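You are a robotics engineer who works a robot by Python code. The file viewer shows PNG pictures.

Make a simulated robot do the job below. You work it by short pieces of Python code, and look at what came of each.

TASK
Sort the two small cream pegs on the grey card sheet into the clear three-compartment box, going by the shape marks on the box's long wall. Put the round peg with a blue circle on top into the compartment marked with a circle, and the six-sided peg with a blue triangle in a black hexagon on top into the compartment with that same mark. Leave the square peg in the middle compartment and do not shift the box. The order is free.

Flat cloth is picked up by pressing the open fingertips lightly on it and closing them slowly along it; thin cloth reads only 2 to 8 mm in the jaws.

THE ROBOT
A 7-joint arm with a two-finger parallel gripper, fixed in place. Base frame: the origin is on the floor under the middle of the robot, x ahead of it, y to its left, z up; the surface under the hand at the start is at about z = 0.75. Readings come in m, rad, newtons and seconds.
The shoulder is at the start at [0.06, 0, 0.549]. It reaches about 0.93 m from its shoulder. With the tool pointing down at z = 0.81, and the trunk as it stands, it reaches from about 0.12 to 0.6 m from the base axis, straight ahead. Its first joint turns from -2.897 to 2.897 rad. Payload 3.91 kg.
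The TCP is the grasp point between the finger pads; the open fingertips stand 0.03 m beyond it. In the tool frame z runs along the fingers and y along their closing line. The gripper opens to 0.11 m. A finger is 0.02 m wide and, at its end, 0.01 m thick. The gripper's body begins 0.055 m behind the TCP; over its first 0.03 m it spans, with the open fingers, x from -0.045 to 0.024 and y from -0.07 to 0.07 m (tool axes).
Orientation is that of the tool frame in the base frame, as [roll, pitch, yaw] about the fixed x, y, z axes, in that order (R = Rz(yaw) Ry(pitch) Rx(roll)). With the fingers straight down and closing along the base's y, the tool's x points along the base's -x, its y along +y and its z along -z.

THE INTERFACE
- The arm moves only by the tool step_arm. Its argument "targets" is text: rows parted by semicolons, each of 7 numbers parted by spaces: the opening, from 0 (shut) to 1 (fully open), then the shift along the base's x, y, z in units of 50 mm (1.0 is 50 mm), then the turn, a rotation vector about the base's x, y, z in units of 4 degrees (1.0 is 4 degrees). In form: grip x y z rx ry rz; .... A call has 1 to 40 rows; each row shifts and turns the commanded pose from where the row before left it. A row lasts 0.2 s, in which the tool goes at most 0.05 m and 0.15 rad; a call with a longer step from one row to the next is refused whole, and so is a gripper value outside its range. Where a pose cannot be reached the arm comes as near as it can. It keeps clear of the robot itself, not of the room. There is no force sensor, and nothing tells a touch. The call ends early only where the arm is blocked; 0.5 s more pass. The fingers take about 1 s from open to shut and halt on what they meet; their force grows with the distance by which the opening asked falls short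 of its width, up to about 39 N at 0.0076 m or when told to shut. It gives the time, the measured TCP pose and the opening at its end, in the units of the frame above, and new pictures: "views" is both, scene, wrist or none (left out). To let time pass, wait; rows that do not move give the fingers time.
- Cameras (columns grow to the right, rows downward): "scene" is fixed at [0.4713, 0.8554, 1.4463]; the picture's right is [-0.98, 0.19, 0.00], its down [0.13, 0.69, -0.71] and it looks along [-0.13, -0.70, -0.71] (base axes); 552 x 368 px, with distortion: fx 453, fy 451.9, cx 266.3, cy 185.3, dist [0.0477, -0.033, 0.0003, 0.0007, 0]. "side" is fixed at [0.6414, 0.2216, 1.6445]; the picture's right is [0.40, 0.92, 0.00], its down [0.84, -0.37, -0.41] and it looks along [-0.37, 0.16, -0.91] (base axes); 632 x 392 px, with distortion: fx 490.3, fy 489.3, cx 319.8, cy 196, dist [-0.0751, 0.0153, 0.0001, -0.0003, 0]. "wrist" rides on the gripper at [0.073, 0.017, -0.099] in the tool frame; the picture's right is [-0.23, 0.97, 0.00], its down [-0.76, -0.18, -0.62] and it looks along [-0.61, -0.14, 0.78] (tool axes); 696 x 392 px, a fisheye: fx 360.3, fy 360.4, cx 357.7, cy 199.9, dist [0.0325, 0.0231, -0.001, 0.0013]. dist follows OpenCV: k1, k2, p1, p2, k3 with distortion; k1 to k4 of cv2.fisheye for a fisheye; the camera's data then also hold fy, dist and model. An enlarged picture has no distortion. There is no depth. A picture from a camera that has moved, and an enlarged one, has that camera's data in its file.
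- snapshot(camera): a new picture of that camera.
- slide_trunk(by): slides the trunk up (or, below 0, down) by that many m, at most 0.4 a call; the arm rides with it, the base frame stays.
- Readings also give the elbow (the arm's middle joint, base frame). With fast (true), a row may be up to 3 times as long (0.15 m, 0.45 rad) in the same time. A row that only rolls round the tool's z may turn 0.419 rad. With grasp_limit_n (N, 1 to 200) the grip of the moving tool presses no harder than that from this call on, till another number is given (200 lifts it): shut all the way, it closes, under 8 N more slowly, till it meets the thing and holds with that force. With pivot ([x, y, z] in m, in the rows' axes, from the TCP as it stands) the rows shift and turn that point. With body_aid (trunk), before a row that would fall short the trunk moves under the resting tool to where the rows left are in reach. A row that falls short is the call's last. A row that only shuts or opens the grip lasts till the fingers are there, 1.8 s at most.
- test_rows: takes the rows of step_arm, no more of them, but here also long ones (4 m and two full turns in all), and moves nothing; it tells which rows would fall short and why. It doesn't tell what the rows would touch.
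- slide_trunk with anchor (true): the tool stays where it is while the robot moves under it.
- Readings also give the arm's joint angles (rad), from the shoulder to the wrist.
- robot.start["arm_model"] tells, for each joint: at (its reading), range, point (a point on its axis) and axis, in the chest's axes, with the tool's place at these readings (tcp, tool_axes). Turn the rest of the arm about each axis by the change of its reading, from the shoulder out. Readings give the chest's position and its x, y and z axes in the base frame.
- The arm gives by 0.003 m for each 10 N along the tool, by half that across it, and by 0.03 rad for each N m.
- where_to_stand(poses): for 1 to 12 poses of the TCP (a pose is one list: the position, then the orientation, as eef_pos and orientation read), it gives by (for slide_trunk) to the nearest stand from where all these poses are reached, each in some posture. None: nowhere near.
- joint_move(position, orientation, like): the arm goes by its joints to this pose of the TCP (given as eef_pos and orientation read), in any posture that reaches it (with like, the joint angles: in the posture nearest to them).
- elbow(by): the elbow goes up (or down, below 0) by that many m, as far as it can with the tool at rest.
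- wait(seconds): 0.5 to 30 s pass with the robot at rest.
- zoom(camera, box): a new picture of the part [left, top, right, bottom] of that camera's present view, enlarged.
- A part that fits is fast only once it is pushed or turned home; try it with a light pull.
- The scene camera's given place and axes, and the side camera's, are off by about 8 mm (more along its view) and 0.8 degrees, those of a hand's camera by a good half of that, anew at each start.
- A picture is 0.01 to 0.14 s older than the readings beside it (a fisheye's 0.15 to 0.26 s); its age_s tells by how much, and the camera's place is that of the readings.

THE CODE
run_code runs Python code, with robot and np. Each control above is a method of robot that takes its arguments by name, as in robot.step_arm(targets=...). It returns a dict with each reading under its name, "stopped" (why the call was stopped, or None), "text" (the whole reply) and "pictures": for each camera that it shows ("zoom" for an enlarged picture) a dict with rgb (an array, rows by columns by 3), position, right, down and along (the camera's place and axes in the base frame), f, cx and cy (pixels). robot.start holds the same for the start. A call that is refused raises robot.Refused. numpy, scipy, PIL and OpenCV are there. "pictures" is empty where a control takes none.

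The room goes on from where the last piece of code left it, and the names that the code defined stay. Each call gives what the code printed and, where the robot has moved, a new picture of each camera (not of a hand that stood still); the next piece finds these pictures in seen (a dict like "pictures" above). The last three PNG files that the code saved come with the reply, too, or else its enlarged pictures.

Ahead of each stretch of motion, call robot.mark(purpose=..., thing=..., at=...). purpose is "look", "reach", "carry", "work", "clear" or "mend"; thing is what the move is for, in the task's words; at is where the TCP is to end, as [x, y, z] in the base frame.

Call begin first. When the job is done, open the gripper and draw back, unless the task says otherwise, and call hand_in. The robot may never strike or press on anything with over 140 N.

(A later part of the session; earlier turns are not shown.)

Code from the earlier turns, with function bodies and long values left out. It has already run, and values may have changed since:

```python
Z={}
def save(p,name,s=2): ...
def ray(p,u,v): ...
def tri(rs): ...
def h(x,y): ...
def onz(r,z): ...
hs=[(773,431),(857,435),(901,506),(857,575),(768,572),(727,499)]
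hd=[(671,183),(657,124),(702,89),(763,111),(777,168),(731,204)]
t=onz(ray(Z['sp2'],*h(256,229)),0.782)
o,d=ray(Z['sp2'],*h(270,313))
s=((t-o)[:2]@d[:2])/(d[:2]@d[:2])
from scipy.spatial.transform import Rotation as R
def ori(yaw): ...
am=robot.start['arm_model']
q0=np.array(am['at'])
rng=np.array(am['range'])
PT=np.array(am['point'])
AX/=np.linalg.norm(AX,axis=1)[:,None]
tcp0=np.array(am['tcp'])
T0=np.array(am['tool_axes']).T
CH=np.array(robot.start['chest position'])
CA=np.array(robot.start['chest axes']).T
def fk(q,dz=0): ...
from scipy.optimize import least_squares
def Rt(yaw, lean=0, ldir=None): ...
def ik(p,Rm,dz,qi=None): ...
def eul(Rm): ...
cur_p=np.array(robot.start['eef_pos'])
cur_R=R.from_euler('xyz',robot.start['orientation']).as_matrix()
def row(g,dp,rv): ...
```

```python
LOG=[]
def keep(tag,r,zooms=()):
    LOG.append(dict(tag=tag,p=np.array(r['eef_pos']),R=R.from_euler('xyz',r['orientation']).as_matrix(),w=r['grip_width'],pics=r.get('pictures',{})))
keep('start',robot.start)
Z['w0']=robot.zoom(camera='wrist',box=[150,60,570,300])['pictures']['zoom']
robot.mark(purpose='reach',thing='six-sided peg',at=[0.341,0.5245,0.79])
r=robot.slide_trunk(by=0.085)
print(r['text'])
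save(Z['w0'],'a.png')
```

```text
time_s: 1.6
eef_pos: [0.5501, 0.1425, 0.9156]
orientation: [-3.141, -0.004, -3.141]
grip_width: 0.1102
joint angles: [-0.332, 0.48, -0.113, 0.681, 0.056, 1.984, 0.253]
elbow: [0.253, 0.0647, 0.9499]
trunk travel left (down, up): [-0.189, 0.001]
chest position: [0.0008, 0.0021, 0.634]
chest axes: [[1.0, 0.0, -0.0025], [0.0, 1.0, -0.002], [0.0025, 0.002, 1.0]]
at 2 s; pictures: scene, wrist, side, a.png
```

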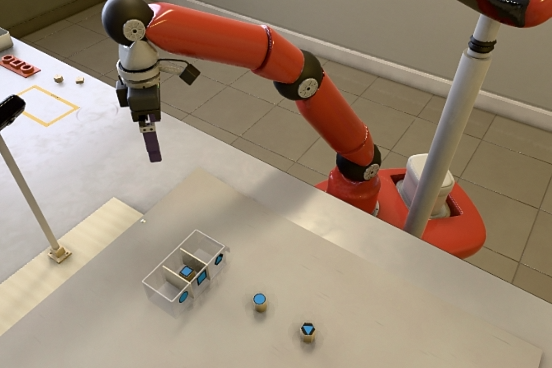

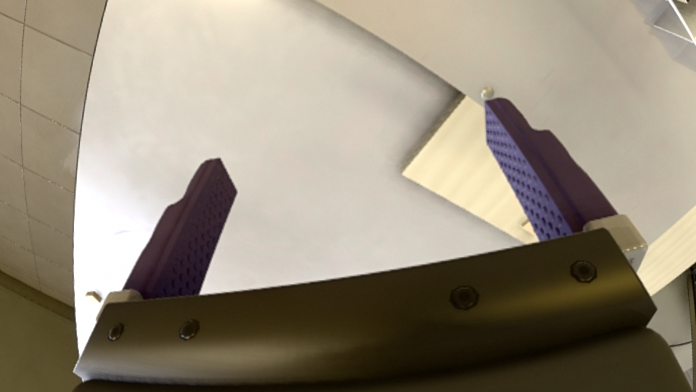

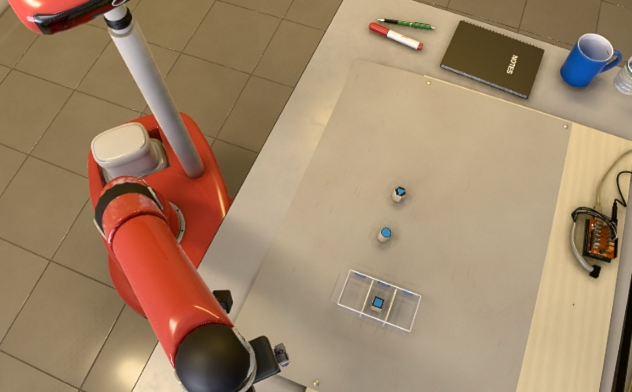

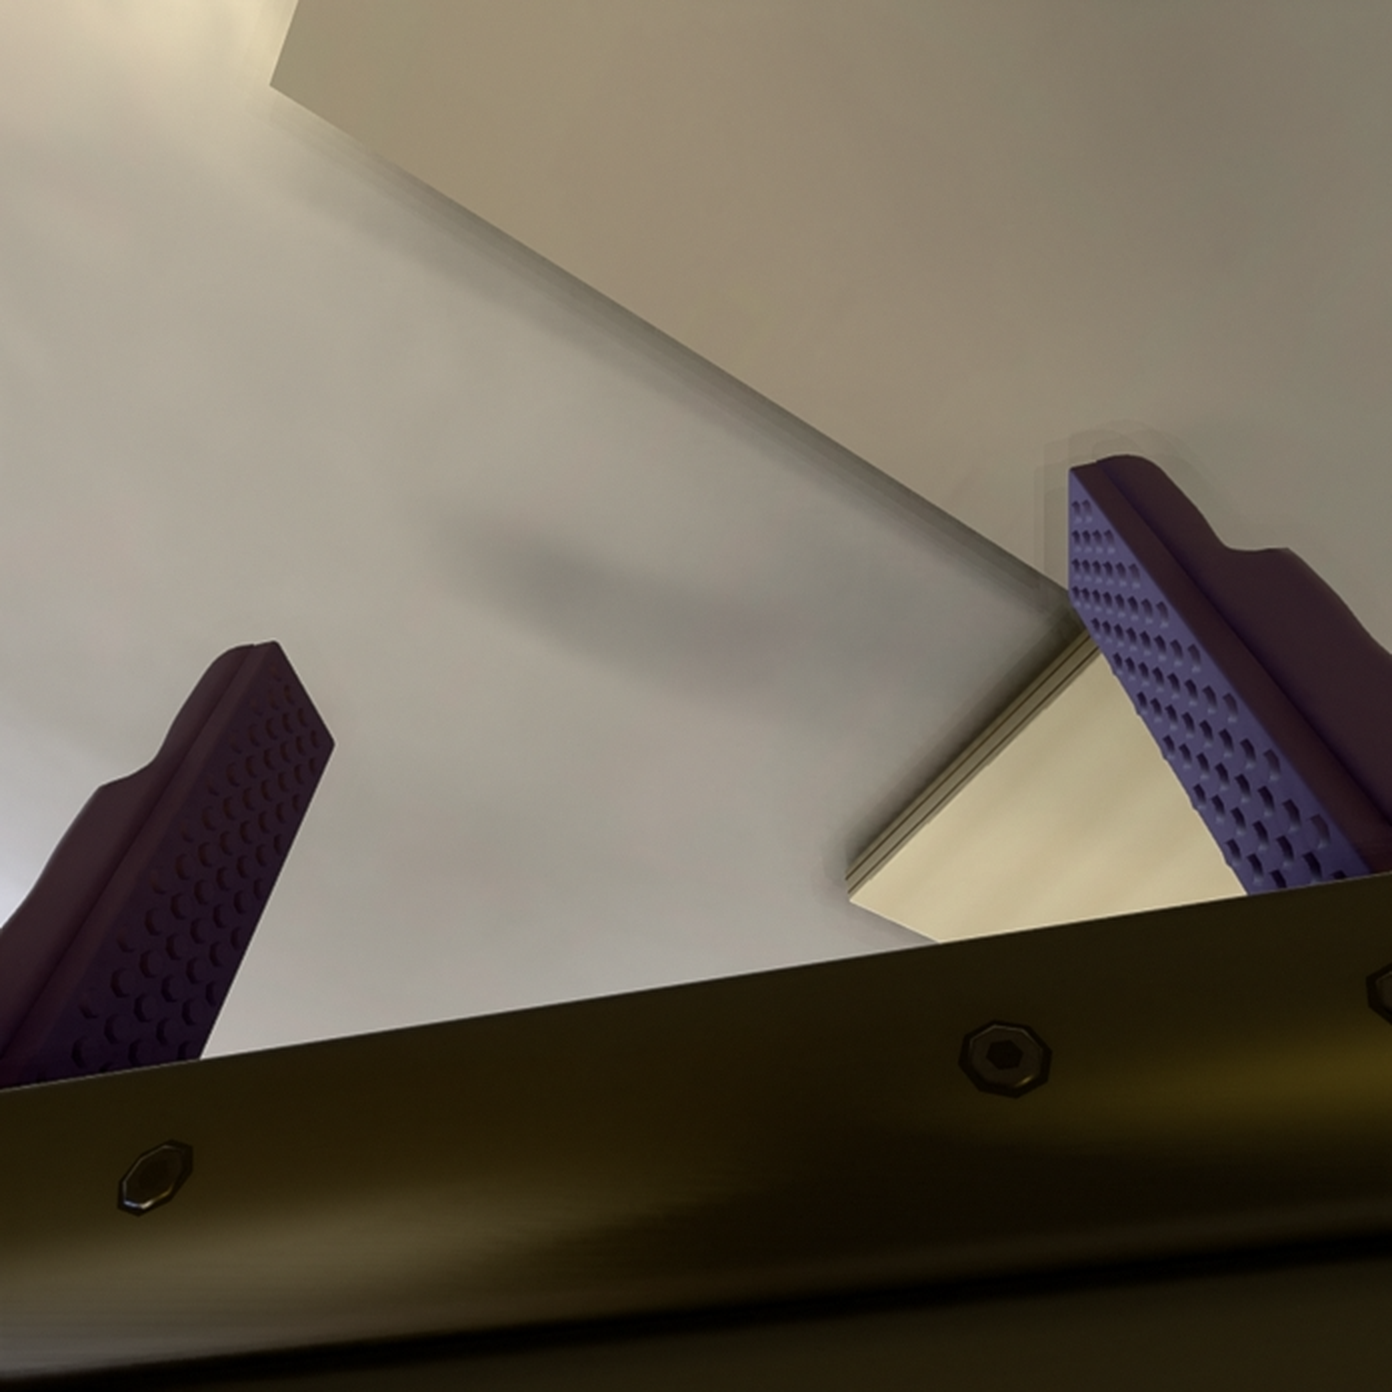

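```python
keep('up',r)
w=Z['w0'];print({a:(b if a!='rgb' else b.shape) for a,b in w.items()})
L0=LOG[0]
def toolray(p,L,u,v):
    o,d=ray(p,u,v);return L['R'].T@(o-L['p']),L['R'].T@d
def onx(r_,x): o,d=r_;return o+d*(x-o[0])/d[0]
def ony(r_,y): o,d=r_;return o+d*(y-o[1])/d[1]
for nm,q in dict(Rin=(1070,467),Rpad=(1097,461),Rtipout=(1140,456),Rneck=(1228,547),Rsh=(1288,548),Rsh2=(1335,600),Rup=(1391,655),Rinup=(1370,870),Lin=(275,641),Lout=(232,648),Lneck=(150,765),Lsh=(101,787),Lsh2=(60,850),Lup=(0,932),Linup=(15,1085)).items():
    print(nm,onx(toolray(w,L0,*h(*q)),0.01))
for nm,q,y in (('Rin',(1070,467),.055),('Rin2',(1069,595),.055),('Lin',(275,641),-.055),('Lin2',(335,742),-.055)):
    print(nm,ony(toolray(w,L0,*h(*q)),y))
Z['w1']=robot.zoom(camera='wrist',box=[380,40,660,260])['pictures']['zoom']
save(Z['w1'],'a.png')
Z['sh1']=robot.zoom(camera='scene',box=[110,90,200,180])['pictures']['zoom']
save(Z['sh1'],'b.png')
Z['dh1']=robot.zoom(camera='side',box=[240,320,345,392])['pictures']['zoom']
save(Z['dh1'],'c.png')
```

```text
{'position': array([0.477 , 0.1595, 0.9293]), 'right': array([ 0.2272,  0.9738, -0.0008]), 'down': array([ 0.7616, -0.1772,  0.6233]), 'along': array([ 0.6069, -0.1423, -0.7819]), 'f': 510.6, 'cx': 343.1, 'cy': 383.0, 'age_s': 0.221, 'rgb': (696, 696, 3)}
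Rin [0.01   0.0545 0.0285]
Rpad [0.01   0.058  0.0285]
Rtipout [0.01   0.063  0.0273]
Rneck [0.01   0.0635 0.0015]
Rsh [ 0.01    0.0686 -0.0011]
Rsh2 [ 0.01    0.0682 -0.012 ]
Rup [ 0.01    0.0683 -0.022 ]
Rinup [ 0.01    0.0546 -0.0463]
Lin [ 0.01   -0.0583  0.0272]
Lout [ 0.01   -0.0654  0.0279]
Lneck [ 0.01   -0.0664  0.0006]
Lsh [ 0.01   -0.0719 -0.0022]
Lsh2 [ 0.01   -0.0714 -0.0137]
Lup [ 0.01   -0.0719 -0.0263]
Linup [ 0.01   -0.0579 -0.0472]
Rin [0.0092 0.055  0.0302]
Rin2 [-0.0107  0.055   0.0306]
Lin [ 0.0127 -0.055   0.0216]
Lin2 [-0.0059 -0.055   0.0223]
at 2 s; pictures: a.png, b.png, c.png
```

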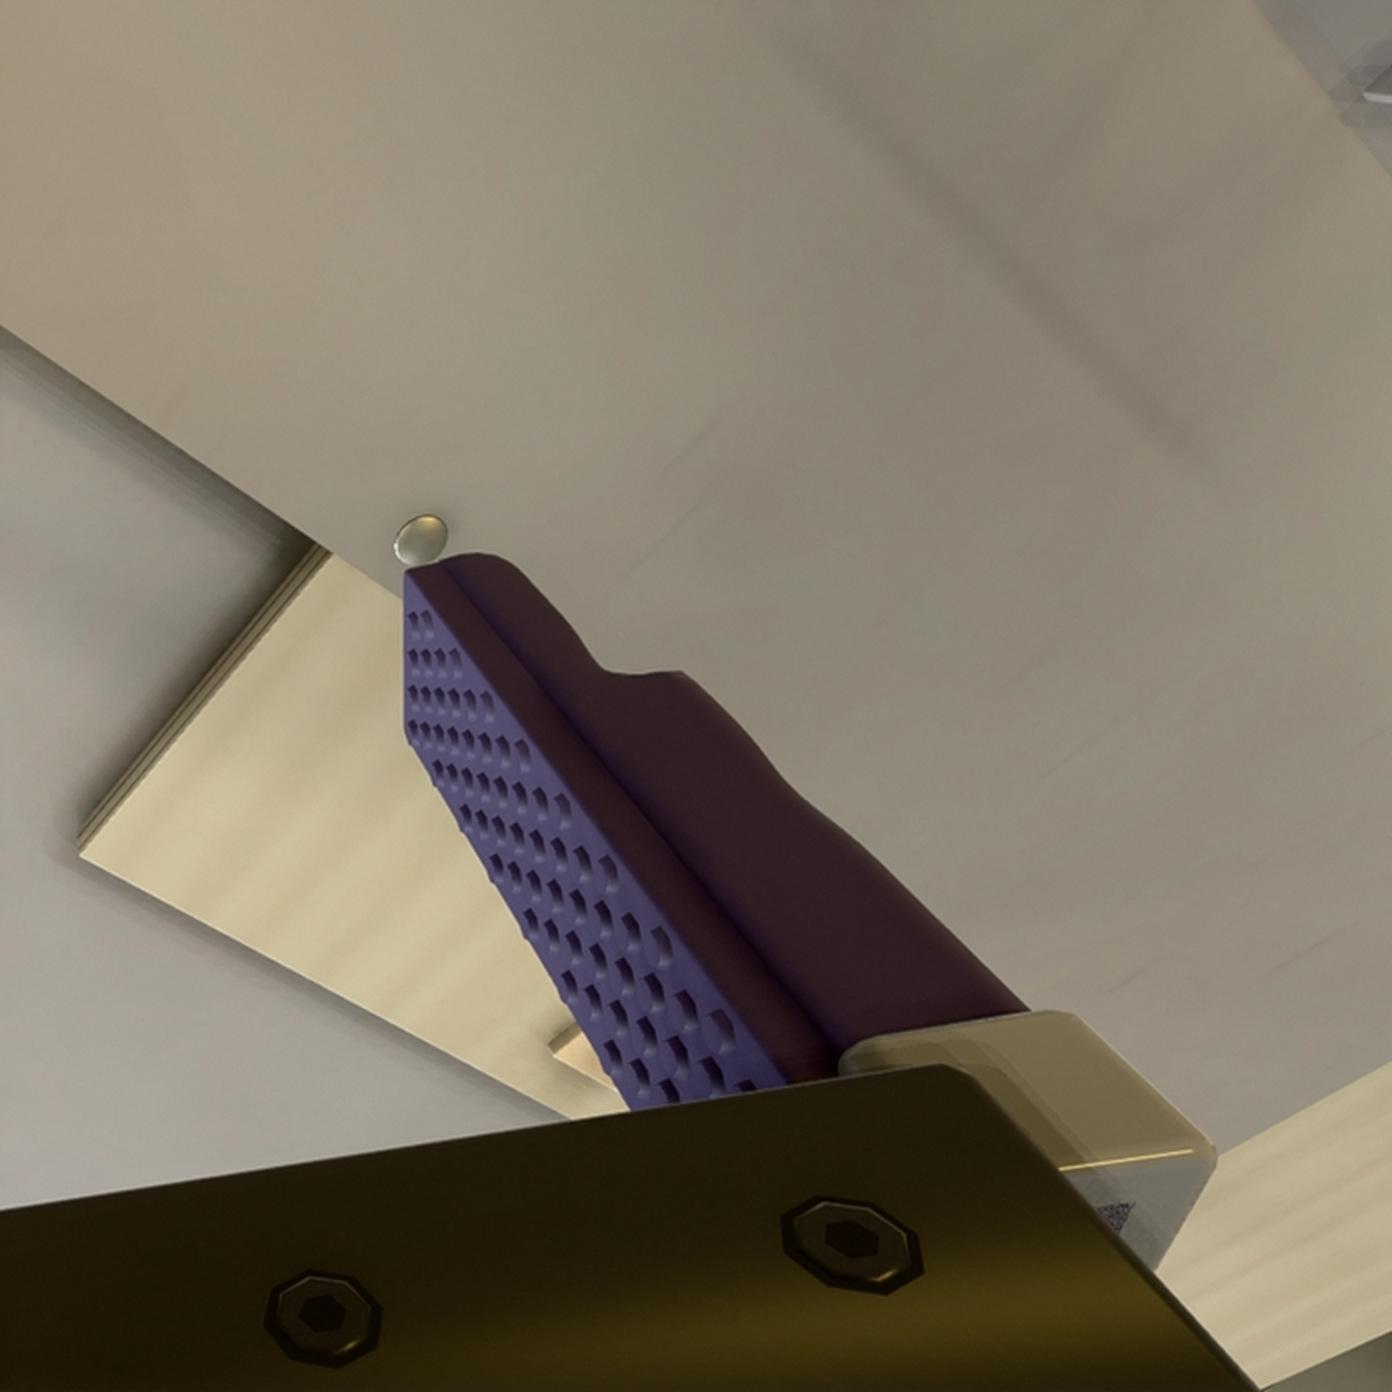

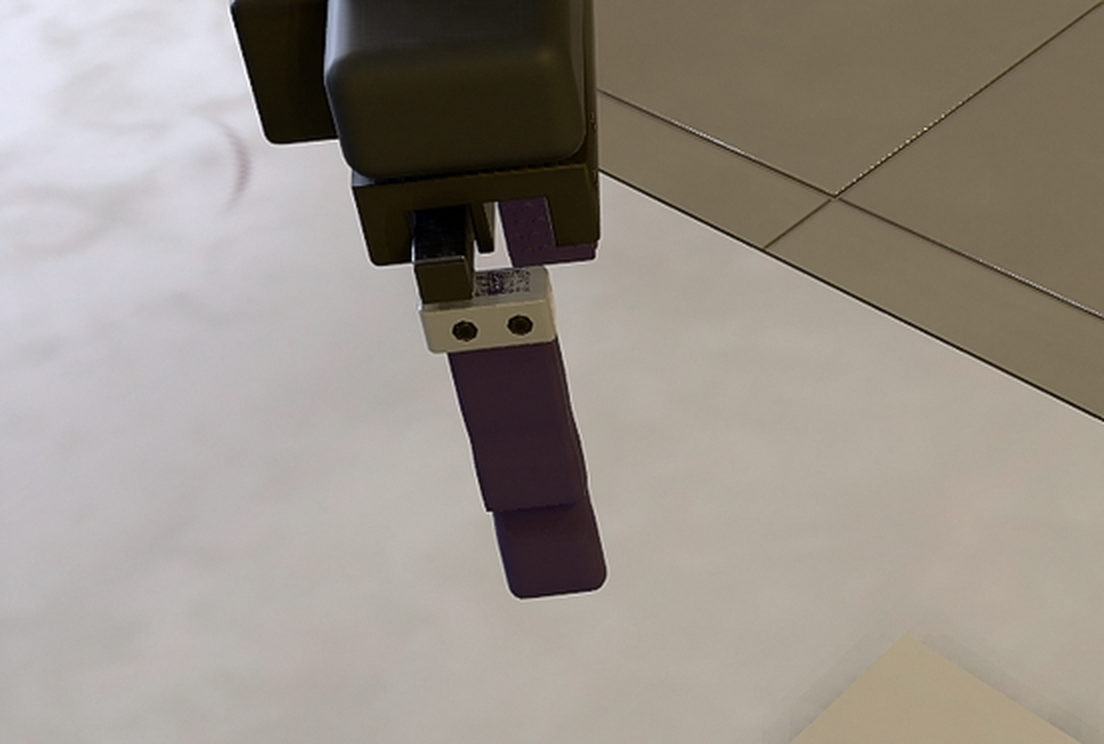

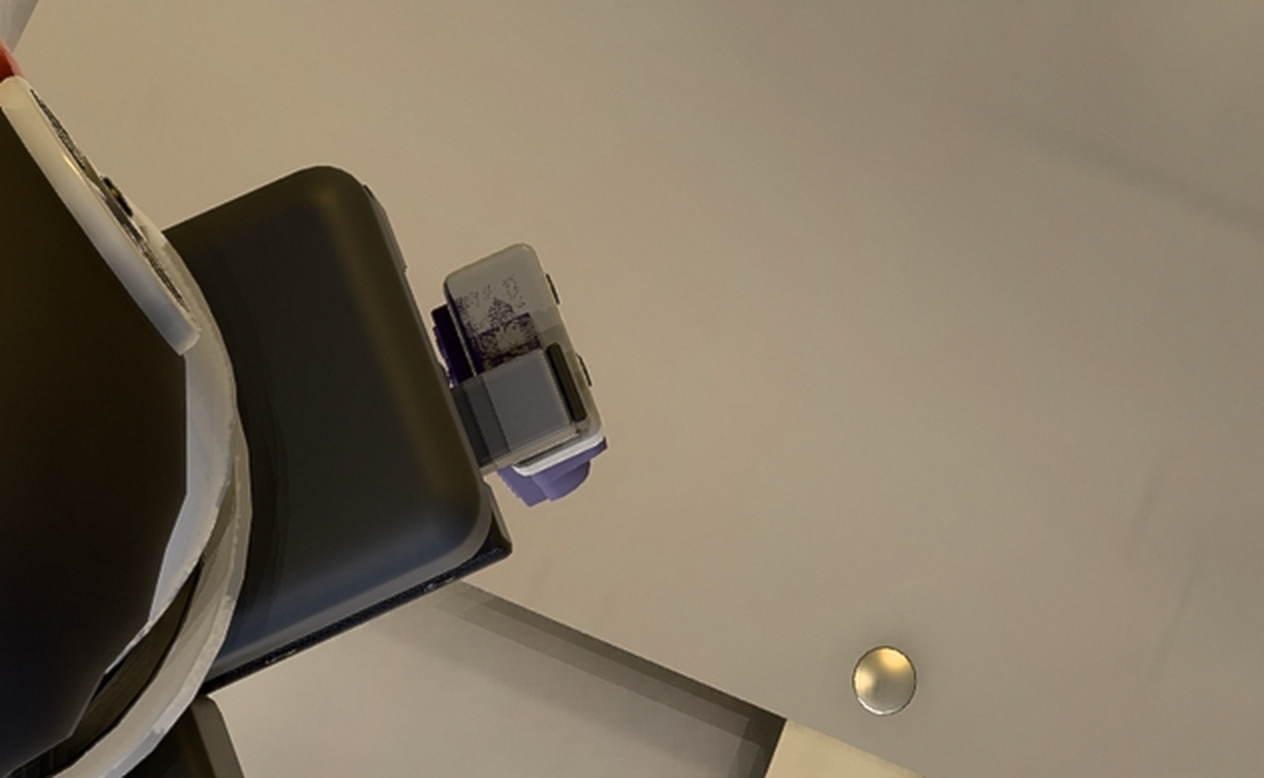

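```python
from scipy.spatial.transform import Slerp
from scipy.interpolate import PchipInterpolator
CMD=dict(p=np.array(r['eef_pos']),R=R.from_euler('xyz',r['orientation']).as_matrix(),g=1.0)
def plan(way,n,ease=True):
    # way: list of (p,R,g[,weight]); smooth path from CMD through them in n rows
    ps=[CMD['p']]+[np.array(w_[0],float) for w_ in way];Rs=[CMD['R']]+[w_[1] for w_ in way];gs=[CMD['g']]+[w_[2] for w_ in way]
    s=[0]
    for i,w_ in enumerate(way):
        d=w_[3] if len(w_)>3 else max(np.linalg.norm(ps[i+1]-ps[i]),1e-4)
        s.append(s[-1]+d)
    s=np.array(s)/s[-1]
    t=np.arange(n+1)/n
    if ease: t=0.35*t+0.65*(0.5-0.5*np.cos(np.pi*t))
    t=np.clip(t,0,1)
    pp=PchipInterpolator(s,np.array(ps))(t) if len(way)>1 else np.array([ps[0]+(ps[1]-ps[0])*a for a in t])
    rr=Slerp(s,R.from_matrix(np.array(Rs)))(t);gg=np.interp(t,s,gs)
    rows=[row(gg[i+1],pp[i+1]-pp[i],(rr[i+1]*rr[i].inv()).as_rotvec()) for i in range(n)]
    return '; '.join(rows),dict(p=ps[-1],R=Rs[-1],g=gs[-1]),pp
def go(way,n,tag,ease=True,**kw):
    global CMD
    t,e,pp=plan(way,n,ease)
    tr=robot.test_rows(targets=t)['text']
    if 'every row is in reach' not in tr:
        print('NOT MOVED:',tr);return None
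    r_=robot.step_arm(targets=t,**kw)
    CMD=e;keep(tag,r_);print(r_['text']);print('stopped',r_['stopped'],'err',LOG[-1]['p']-e['p'],np.degrees(R.from_matrix(LOG[-1]['R']@e['R'].T).as_rotvec()))
    return r_
def uv(u,v,z,a=45):
    a=np.radians(a);return np.array([u*np.cos(a)-v*np.sin(a),u*np.sin(a)+v*np.cos(a),z])
robot.mark(purpose='reach',thing='six-sided peg',at=[0.341,0.5245,0.80])
r=go([(uv(0.57,-0.08,0.885),Rt(45,6),0.8)],9,'mid',views='both')
```

```text
time_s: 4.9
eef_pos: [0.4597, 0.3449, 0.8858]
orientation: [3.139, 0.107, -2.358]
grip_width: 0.088
joint angles: [-0.646, 0.394, 0.105, 0.911, -0.033, 1.728, -0.051]
elbow: [0.2006, 0.1098, 0.9648]
joints allow a turn about the tool's z of: [3.142, -3.142]
trunk travel left (down, up): [-0.189, 0.001]
chest position: [-0.0007, 0.0022, 0.6329]
chest axes: [[1.0, 0.0, -0.0016], [0.0, 1.0, -0.0028], [0.0016, 0.0028, 1.0]]
stopped None err [ 0.0001 -0.0016  0.0008] [ 0.1968  0.0119 -0.0878]
at 5 s; pictures: scene, wrist, side
```

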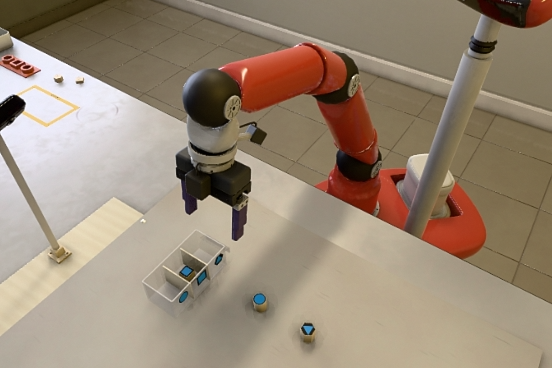

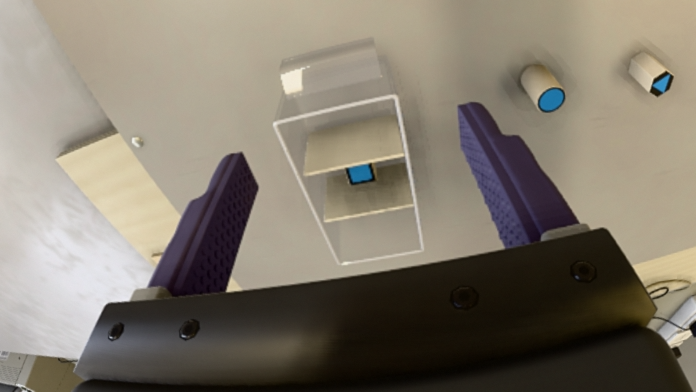

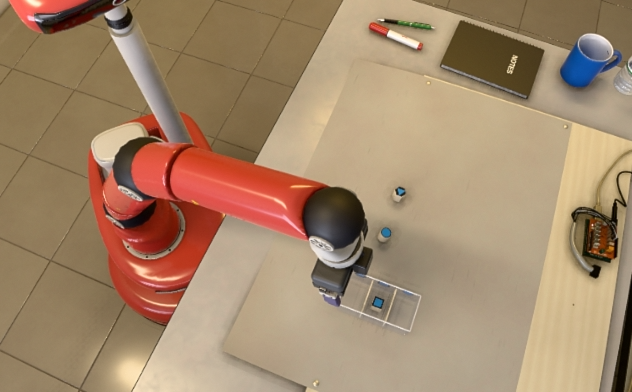

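```python
def zz(name,cam,box,fn=None):
    q=robot.zoom(camera=cam,box=box);Z[name]=q['pictures']['zoom'];Z[name]['L']=LOG[-1];Z[name]['cam']=cam
    if fn: save(Z[name],fn)
    print(name,Z[name]['rgb'].shape,Z[name]['f'],Z[name]['cx'],Z[name]['cy'])
for k in ('sb','sp','sp2','sh','sh1'): Z[k]['cam']='scene'
for k in ('db','dp','dh','dh1'): Z[k]['cam']='side'
Z['w0']['cam']='wrist';Z['w0']['L']=LOG[0];Z['w1']['cam']='wrist';Z['w1']['L']=LOG[1]
zz('w2','wrist',[215,60,490,290],'a.png')
zz('w2p','wrist',[505,30,690,140],'b.png')
zz('s2','scene',[165,165,275,260],'c.png')
```

```text
w2 (696, 696, 3) 831.3 362.4 414.1
w2p (696, 696, 3) 770.8 -334.9 679.3
s2 (372, 552, 3) 1773.5 456.7 79.5
at 5 s; pictures: a.png, b.png, c.png
```

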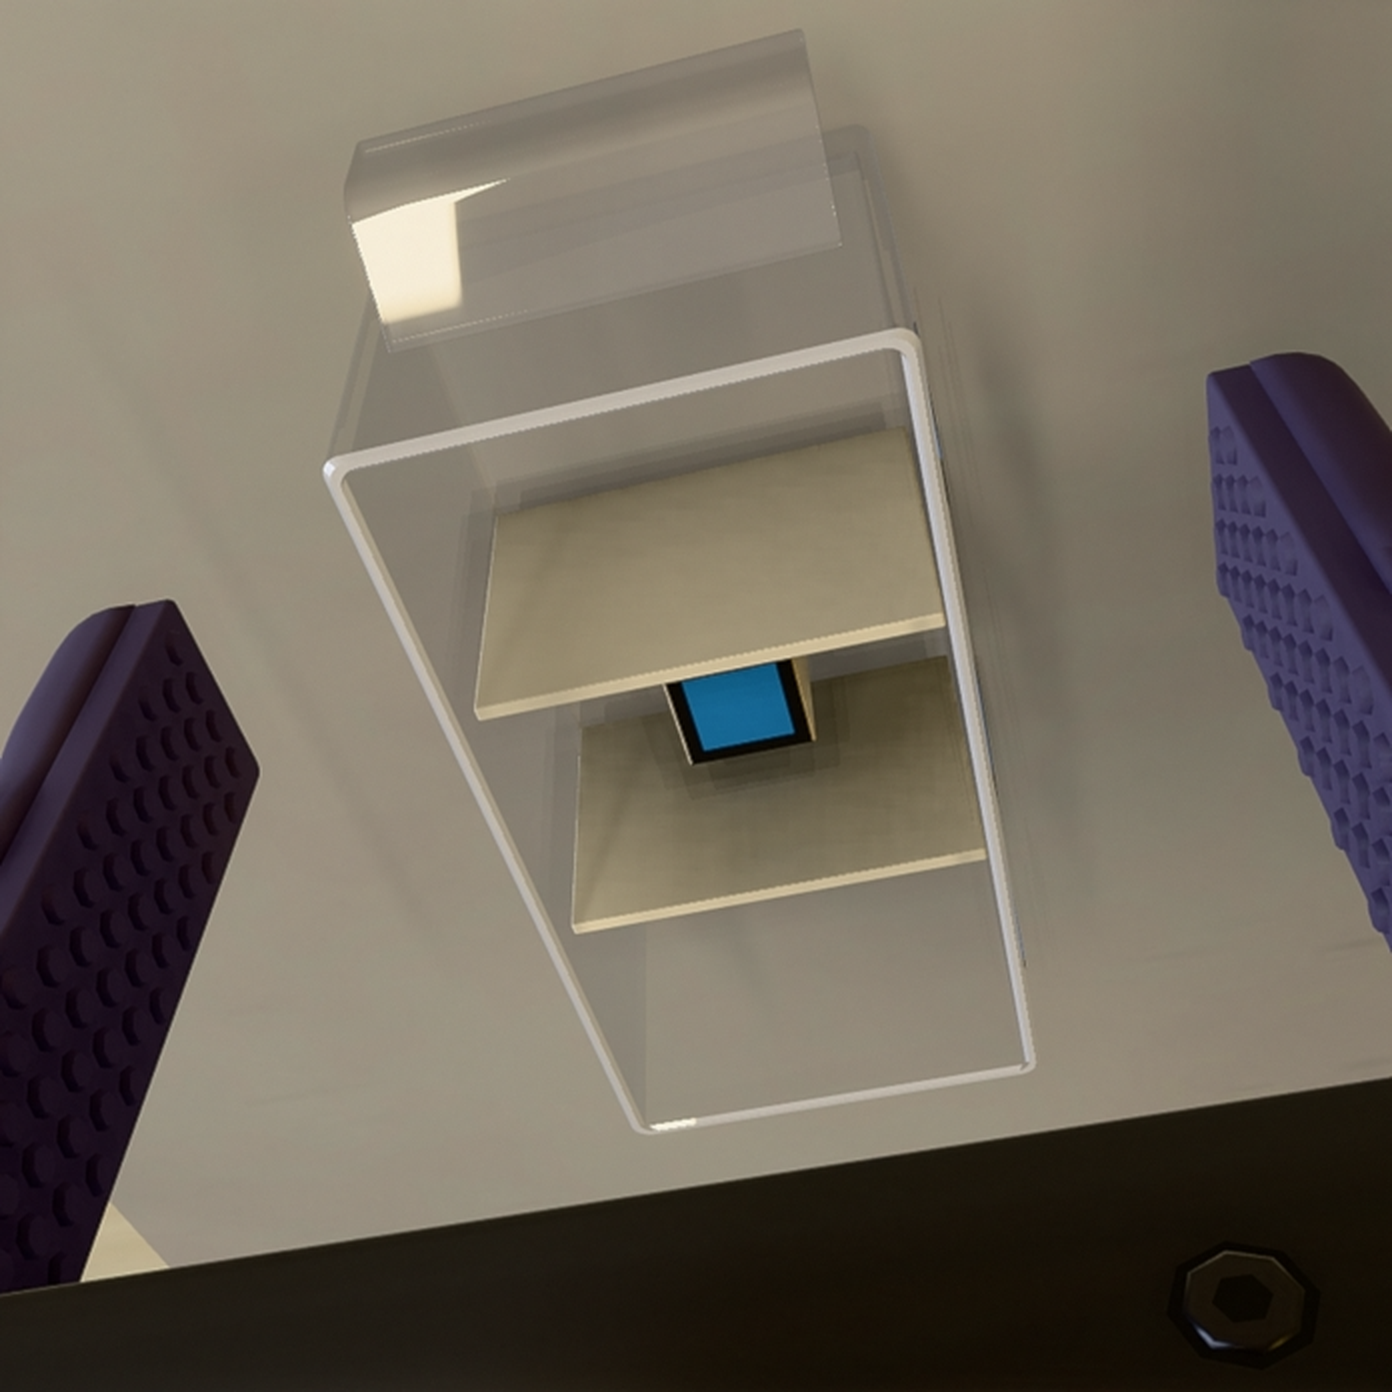

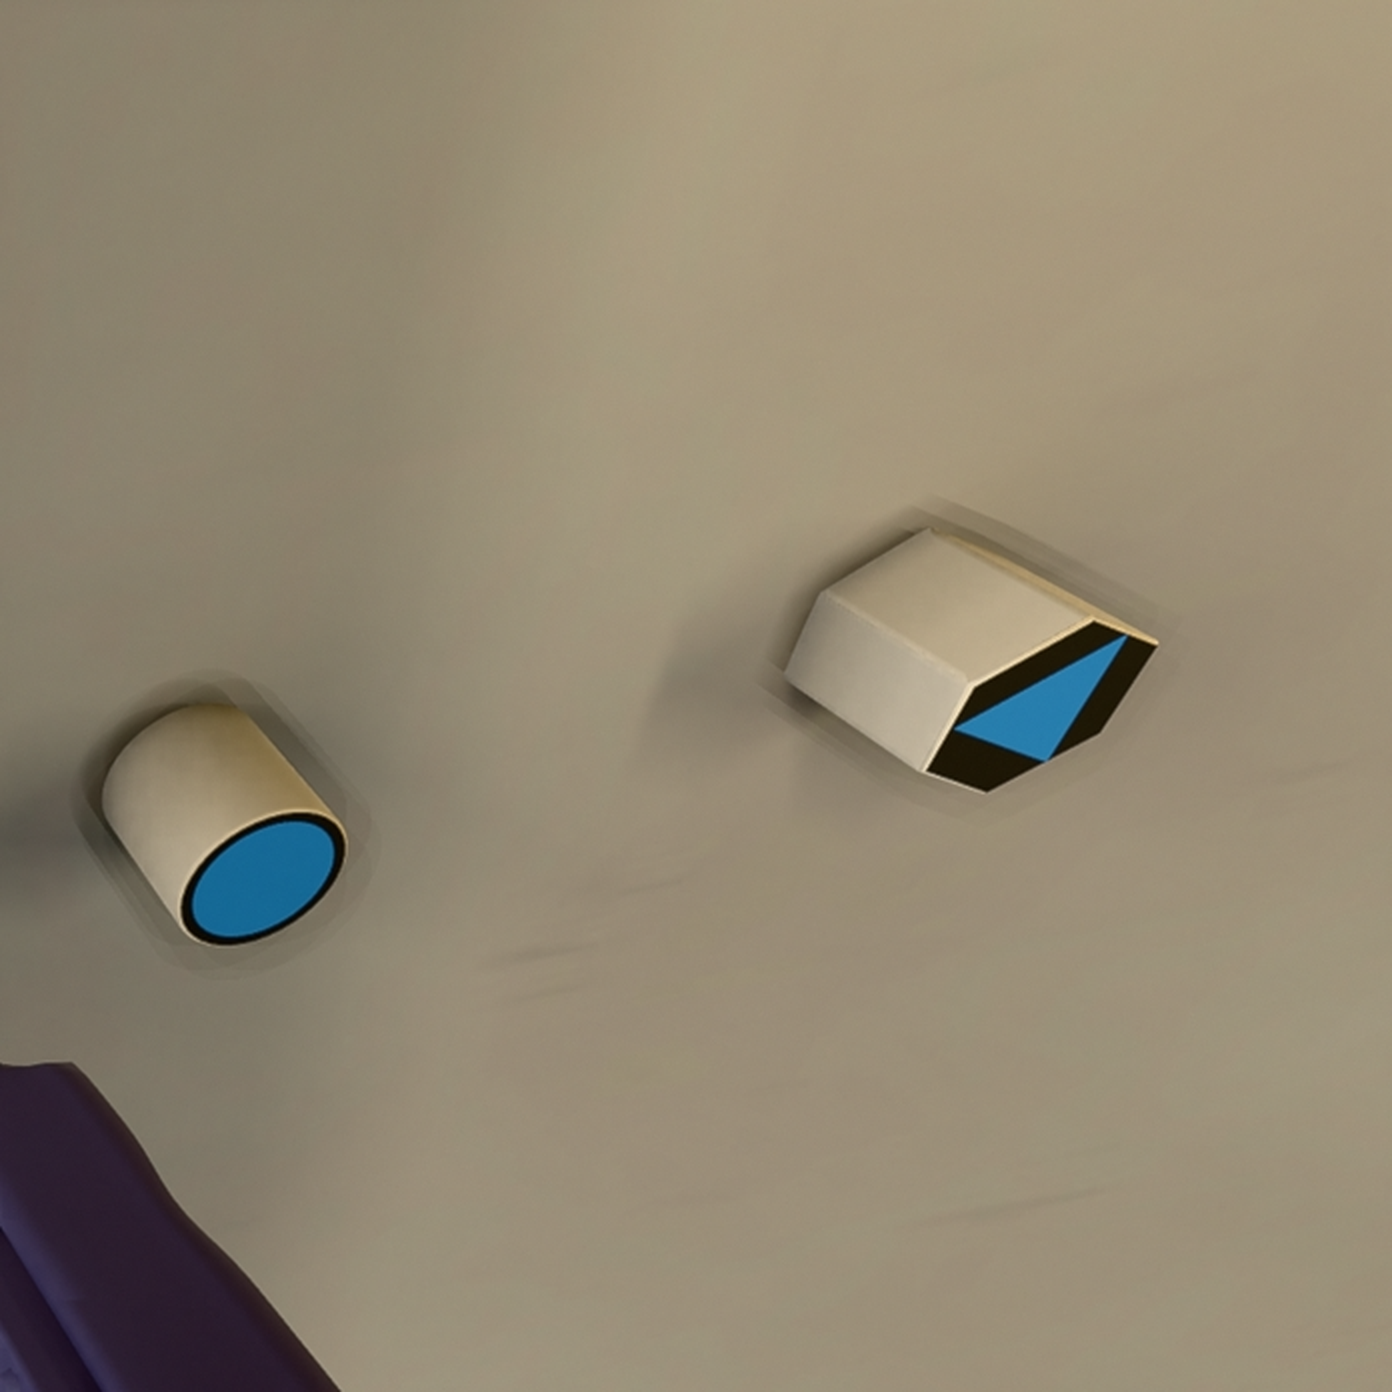

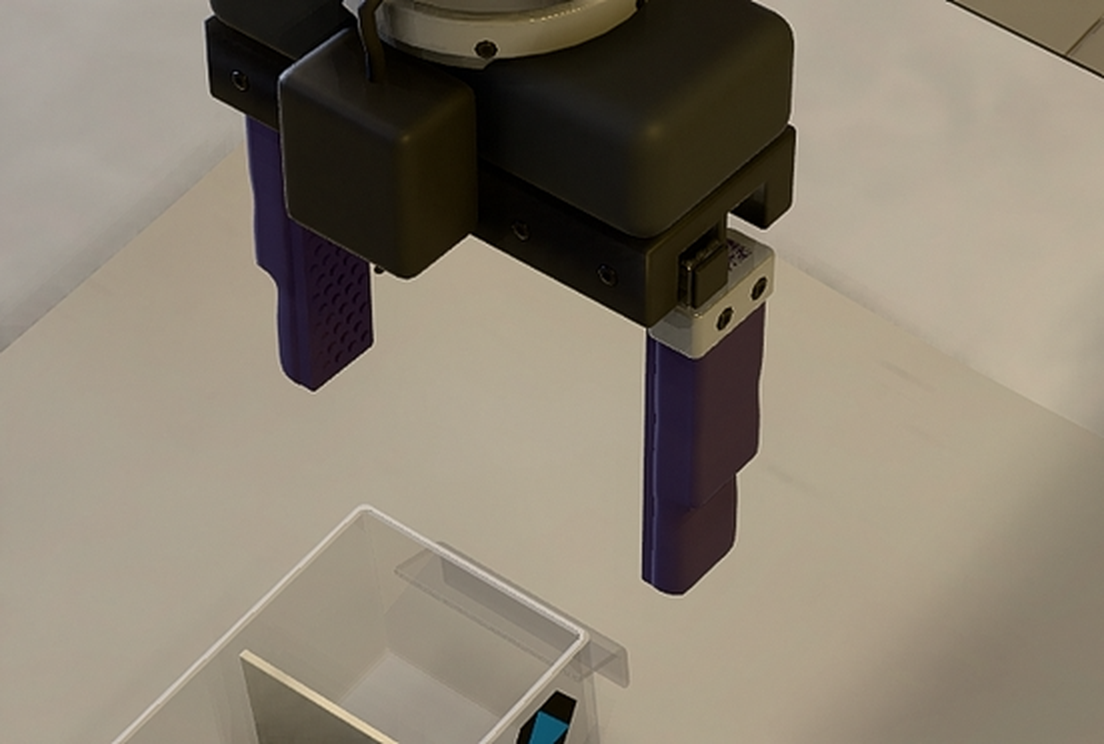

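```python
for k in ('sh','dh'): Z[k]['L']=LOG[0]
for k in ('sh1','dh1'): Z[k]['L']=LOG[1]
OBS=[]
def ob(name,**kw):
    for k,q in kw.items(): OBS.append((name,k,h(*q)))
ob('rhm',sb=(806,195),db=(401,127),w2=(910,340),s2=(586,636))
ob('rhf',sb=(596,73),db=(291,414),w2=(334,471),s2=(364,508))
ob('rcm',sb=(418,605),db=(1001,354),w2=(1029,1064))
ob('rcf',sb=(200,457),db=(910,656),w2=(643,1129))
ob('dhf',sb=(481,213),w2=(478,714))
ob('dcf',sb=(349,341),w2=(574,929))
ob('dhm',sb=(686,337),db=(590,215))
ob('dcm',sb=(556,473),db=(790,291))
ob('round',w2p=(263,878),sp2=(258,161),dp=(562,588))
ob('hex',w2p=(1043,708.7),sp2=(817,504),dp=(716.7,144.7))
ob('pin',w1=(421,540),sh=(449,626),dh=(959,702),dh1=(885,680))
ob('board',w0=(850,900),w1=(80,853),sh=(267,478))
ob('card',w0=(270,85),sh=(787,290))
ob('sqcf',w2=(693,763),db=(664,463),sb=(470,391))
ob('sqcm',w2=(812,740),db=(690,383),sb=(529,426))
ob('F_Rn',w0=(1070,467),w1=(404,570),w2=(1207,375))
ob('F_Rf',w0=(1069,595),w1=(405,735),w2=(1218,590),s2=(643,578))
ob('F_Ln',w0=(275,641),w2=(174,600),s2=(373,343))
ob('F_Lf',w0=(335,742),w2=(260,772),s2=(314,391))
ob('T_s1',sh=(511,291),sh1=(464,331),s2=(725,319),dh=(762,521),dh1=(586,371))
ob('T_s2',sh=(549,286),sh1=(520,325),s2=(759,288),dh=(741,466),dh1=(553,289))
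CAMS=['scene','side','wrist']
def cam_of(k,c,pc):
    p=Z[k];o=np.array(p['position']);M=np.array([p['right'],p['down'],p['along']]).T
    cc=c[CAMS.index(p['cam'])]
    o=o+M@cc[:3];M=M@R.from_rotvec(cc[3:]).as_matrix()
    if p['cam']=='wrist' and pc is not None:
        L=p['L'];dR=R.from_rotvec(pc[3:]).as_matrix();o=L['p']+pc[:3]+dR@(o-L['p']);M=dR@M
    return o,M
def proj(k,o,M,X):
    p=Z[k];v=M.T@(X-o);return np.array([p['cx']+p['f']*v[0]/v[2],p['cy']+p['f']*v[1]/v[2]])
def li(k): return [i for i,L in enumerate(LOG) if L is Z[k].get('L')][0] if 'L' in Z[k] else None
def BA(verbose=True):
    global CC,PC,PP,FP
    names=sorted({n for n,_,_ in OBS if not n.startswith('F_')})
    X0=[]
    for n in names:
        if n.startswith('T_'): X0.append([0,0.017,-0.05])
        else: X0.append(tri([ray(Z[k],*q) for m,k,q in OBS if m==n])[0])
    nl=len(LOG);LI={k:li(k) for _,k,_ in OBS}
    def unpack(x): return x[:18].reshape(3,6),x[18:21],x[21:21+6*nl].reshape(nl,6),dict(zip(names,x[21+6*nl:].reshape(-1,3)))
    def f(x,det=False):
        c,fp,pc,X=unpack(x);res=[];D=[]
        cams={k:cam_of(k,c,pc[LI[k]] if LI[k] is not None else None) for k in LI}
        for n,k,q in OBS:
            if n[:2] in('F_','T_'):
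                L=Z[k]['L'];e=pc[LI[k]]
                if n[0]=='F':
                    s=1 if n[2]=='R' else -1
                    t=np.array([(1 if n[3]=='n' else -1)*(0.01+fp[0]),s*(L['w']/2+fp[1]),0.03+fp[2]])
                else: t=X[n]+np.array([0,L['w']/2,0])
                W=L['p']+e[:3]+R.from_rotvec(e[3:]).as_matrix()@L['R']@t
            else: W=X[n]
            e_=proj(k,*cams[k],W)-q;res+=list(e_/1.0);D.append((n,k,e_))
        if det: return D
        for i in (0,1): res+=list(c[i]/np.array([.005,.005,.008,.01,.01,.01]))
        res+=list(c[2]/np.array([.003,.003,.004,.006,.006,.006]))
        res+=list(fp/np.array([.0005,.0005,.0008]))
        res+=list((pc/np.array([.0005]*3+[.002]*3)).ravel())
        return np.array(res)
    s=least_squares(f,np.r_[np.zeros(21+6*nl),np.array(X0).ravel()],x_scale=0.001,loss='soft_l1',f_scale=2)
    CC,FP,PC,PP=unpack(s.x)
    sd=np.sqrt(np.diag(np.linalg.inv(s.jac.T@s.jac)));SD=unpack(sd)[3]
    print('cost',s.cost,'\n',CC,FP);print(PC)
    for n in names:
        x=PP[n];print(n,x,'uv',np.array([(x[0]+x[1]),(x[1]-x[0])])/2**.5,'sd',SD[n])
    print([(n,k,e.round(1)) for n,k,e in f(s.x,True) if np.linalg.norm(e)>1.8])
BA()
```

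```text
cost 43.74513480196367 
 [[ 0.0007 -0.001   0.0111 -0.0016  0.0011 -0.0082]
 [ 0.0089 -0.0056 -0.0084  0.0001 -0.0078  0.0069]
 [ 0.0029 -0.002   0.0038 -0.0022 -0.002   0.0045]] [-0.0003  0.0005 -0.0001]
[[-0.     -0.0002  0.0002 -0.0001  0.0005 -0.0012]
 [ 0.0002 -0.     -0.0005  0.0002  0.0002  0.0002]
 [-0.0001  0.0002  0.0002  0.0004 -0.0013  0.0005]]
T_s1 [-0.0062  0.0164 -0.0491] uv [0.0072 0.016 ] sd [0.0006 0.0005 0.0011]
T_s2 [ 0.0049  0.0164 -0.0492] uv [0.0151 0.0081] sd [0.0006 0.0005 0.0011]
board [0.6546 0.1585 0.7601] uv [ 0.5749 -0.3508] sd [0.001  0.0006 0.0014]
card [0.4791 0.1077 0.7708] uv [ 0.4149 -0.2626] sd [0.0006 0.001  0.0023]
dcf [0.5544 0.3828 0.8082] uv [ 0.6627 -0.1213] sd [0.0007 0.0007 0.0011]
dcm [0.5108 0.4258 0.808 ] uv [ 0.6623 -0.0602] sd [0.0007 0.0008 0.0013]
dhf [0.5235 0.3522 0.8081] uv [ 0.6192 -0.1211] sd [0.0007 0.0006 0.0011]
dhm [0.4799 0.3953 0.808 ] uv [ 0.6189 -0.0598] sd [0.0007 0.0008 0.0013]
hex [0.3397 0.5262 0.7879] uv [0.6123 0.1319] sd [0.001  0.0011 0.0013]
pin [0.5951 0.2353 0.7614] uv [ 0.5872 -0.2544] sd [0.0007 0.0006 0.0013]
rcf [0.5856 0.4124 0.8148] uv [ 0.7057 -0.1225] sd [0.0007 0.0008 0.0011]
rcm [0.5407 0.4571 0.8146] uv [ 0.7055 -0.0591] sd [0.0007 0.0009 0.0011]
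rhf [0.4938 0.3211 0.8152] uv [ 0.5762 -0.1221] sd [0.0005 0.0005 0.001 ]
rhm [0.4487 0.3664 0.8152] uv [ 0.5764 -0.0581] sd [0.0006 0.0006 0.001 ]
round [0.4042 0.4619 0.7882] uv [0.6125 0.0408] sd [0.0008 0.0009 0.0012]
sqcf [0.5298 0.3892 0.7915] uv [ 0.6498 -0.0994] sd [0.0007 0.0007 0.0011]
sqcm [0.517  0.4016 0.7918] uv [ 0.6496 -0.0816] sd [0.0007 0.0007 0.0011]
[('card', 'sh', array([-2.1,  0.2])), ('F_Rn', 'w0', array([-2.2, -0.8])), ('F_Rn', 'w1', array([4.2, 0.8])), ('F_Rf', 'w1', array([3.7, 1. ])), ('F_Rf', 'w2', array([-0.1, -4. ])), ('F_Ln', 'w0', array([-2.4, -0.7])), ('F_Lf', 'w0', array([-2.3,  0.9]))]
at 5 s; pictures: none, as the robot has not moved
```

```python
w=Z['w0'];MO=LOG[0]['R'].T@(np.array(w['position'])-LOG[0]['p']);MM=LOG[0]['R'].T@np.array([w['right'],w['down'],w['along']]).T
def sync(k):
    w=Z[k];L=w['L'];Rm=R.from_matrix(np.array([w['right'],w['down'],w['along']]).T@MM.T).as_matrix();p=np.array(w['position'])-Rm@MO
    print(k,'pose change',p-L['p'],R.from_matrix(Rm@L['R'].T).as_rotvec());L['p']=p;L['R']=Rm
sync('w1');sync('w2')
BA()
def tcp_for(G,Rm,zt=0.022): return np.array(G)-Rm@np.array([0,0,zt])
Rh=Rt(45,6)
Gh=np.r_[PP['hex'][:2],0.779]
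ph=tcp_for(Gh,Rh);print(ph)
robot.mark(purpose='reach',thing='six-sided peg',at=[float(a) for a in ph])
r=go([(uv(0.592,0.04,0.878),Rh,0.55),(ph+[0,0,0.04],Rh,0.42)],8,'hoverhex',views='both')
zz('w3','wrist',[200,40,480,270],'a.png');sync('w3')
zz('s3','scene',[265,260,365,355],'b.png')
```

```text
w1 pose change [-0.0005 -0.0009 -0.0006] [-0.0024 -0.0012  0.0006]
w2 pose change [-0.0002 -0.0009  0.0003] [-0.0015 -0.0006  0.0002]
cost 24.666087469268287 
 [[ 0.001  -0.0022  0.0147 -0.0025  0.0002 -0.0088]
 [ 0.0062 -0.0044 -0.0053  0.0006 -0.0059  0.0048]
 [ 0.002  -0.0023  0.0038 -0.0021 -0.0003  0.0036]] [-0.0003  0.0004 -0.0001]
[[-0.0002 -0.0004  0.0003  0.0002 -0.     -0.0005]
 [ 0.0003  0.0002 -0.0004  0.      0.0006 -0.0002]
 [-0.0001  0.0002  0.0001  0.0005 -0.0012  0.0002]]
T_s1 [-0.0061  0.0162 -0.0491] uv [0.0071 0.0158] sd [0.0006 0.0005 0.0011]
T_s2 [ 0.005   0.0162 -0.0491] uv [0.0149 0.0079] sd [0.0006 0.0005 0.0011]
board [0.6541 0.1582 0.7601] uv [ 0.5744 -0.3506] sd [0.001  0.0006 0.0014]
card [0.4788 0.1066 0.7701] uv [ 0.4139 -0.2631] sd [0.0006 0.001  0.0023]
dcf [0.5538 0.3819 0.8086] uv [ 0.6616 -0.1215] sd [0.0007 0.0007 0.0011]
dcm [0.5104 0.4246 0.8084] uv [ 0.6611 -0.0607] sd [0.0007 0.0008 0.0013]
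dhf [0.5231 0.3514 0.8085] uv [ 0.6183 -0.1214] sd [0.0007 0.0006 0.0011]
dhm [0.4796 0.3942 0.8083] uv [ 0.6179 -0.0604] sd [0.0006 0.0007 0.0012]
hex [0.3398 0.5245 0.7883] uv [0.6111 0.1306] sd [0.0009 0.0011 0.0013]
pin [0.5945 0.2351 0.7617] uv [ 0.5866 -0.2542] sd [0.0006 0.0006 0.0013]
rcf [0.5849 0.4114 0.8151] uv [ 0.7045 -0.1227] sd [0.0007 0.0008 0.0011]
rcm [0.54   0.4558 0.8149] uv [ 0.7042 -0.0595] sd [0.0007 0.0009 0.0011]
rhf [0.4935 0.3204 0.8155] uv [ 0.5755 -0.1224] sd [0.0005 0.0005 0.001 ]
rhm [0.4485 0.3654 0.8155] uv [ 0.5756 -0.0587] sd [0.0006 0.0006 0.001 ]
round [0.4042 0.4605 0.7886] uv [0.6114 0.0398] sd [0.0007 0.0009 0.0011]
sqcf [0.5293 0.3882 0.7919] uv [ 0.6488 -0.0997] sd [0.0007 0.0007 0.0011]
sqcm [0.5165 0.4006 0.7922] uv [ 0.6485 -0.082 ] sd [0.0006 0.0007 0.0011]
[('F_Rf', 'w2', array([-0.1, -4.4]))]
[0.3381 0.5229 0.8009]
time_s: 7.4
eef_pos: [0.3366, 0.523, 0.8424]
orientation: [3.139, 0.105, -2.358]
grip_width: 0.0459
joint angles: [-1.03, 0.607, 0.154, 0.698, -0.126, 1.738, 0.342]
elbow: [0.181, 0.2141, 0.9201]
joints allow a turn about the tool's z of: [2.793, -3.491]
trunk travel left (down, up): [-0.189, 0.001]
chest position: [-0.0003, 0.003, 0.634]
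chest axes: [[1.0, 0.0, -0.0012], [0.0, 1.0, -0.004], [0.0012, 0.004, 1.0]]
stopped None err [-0.0015  0.0001  0.0015] [ 0.1159  0.093  -0.0879]
w3 (696, 696, 3) 801.3 396.2 465.1
w3 pose change [ 0.0006 -0.0004 -0.0013] [-0.002   0.0007  0.    ]
s3 (372, 552, 3) 1785.8 84.8 -294.2
at 7 s; pictures: scene, wrist, side, a.png, b.png
```

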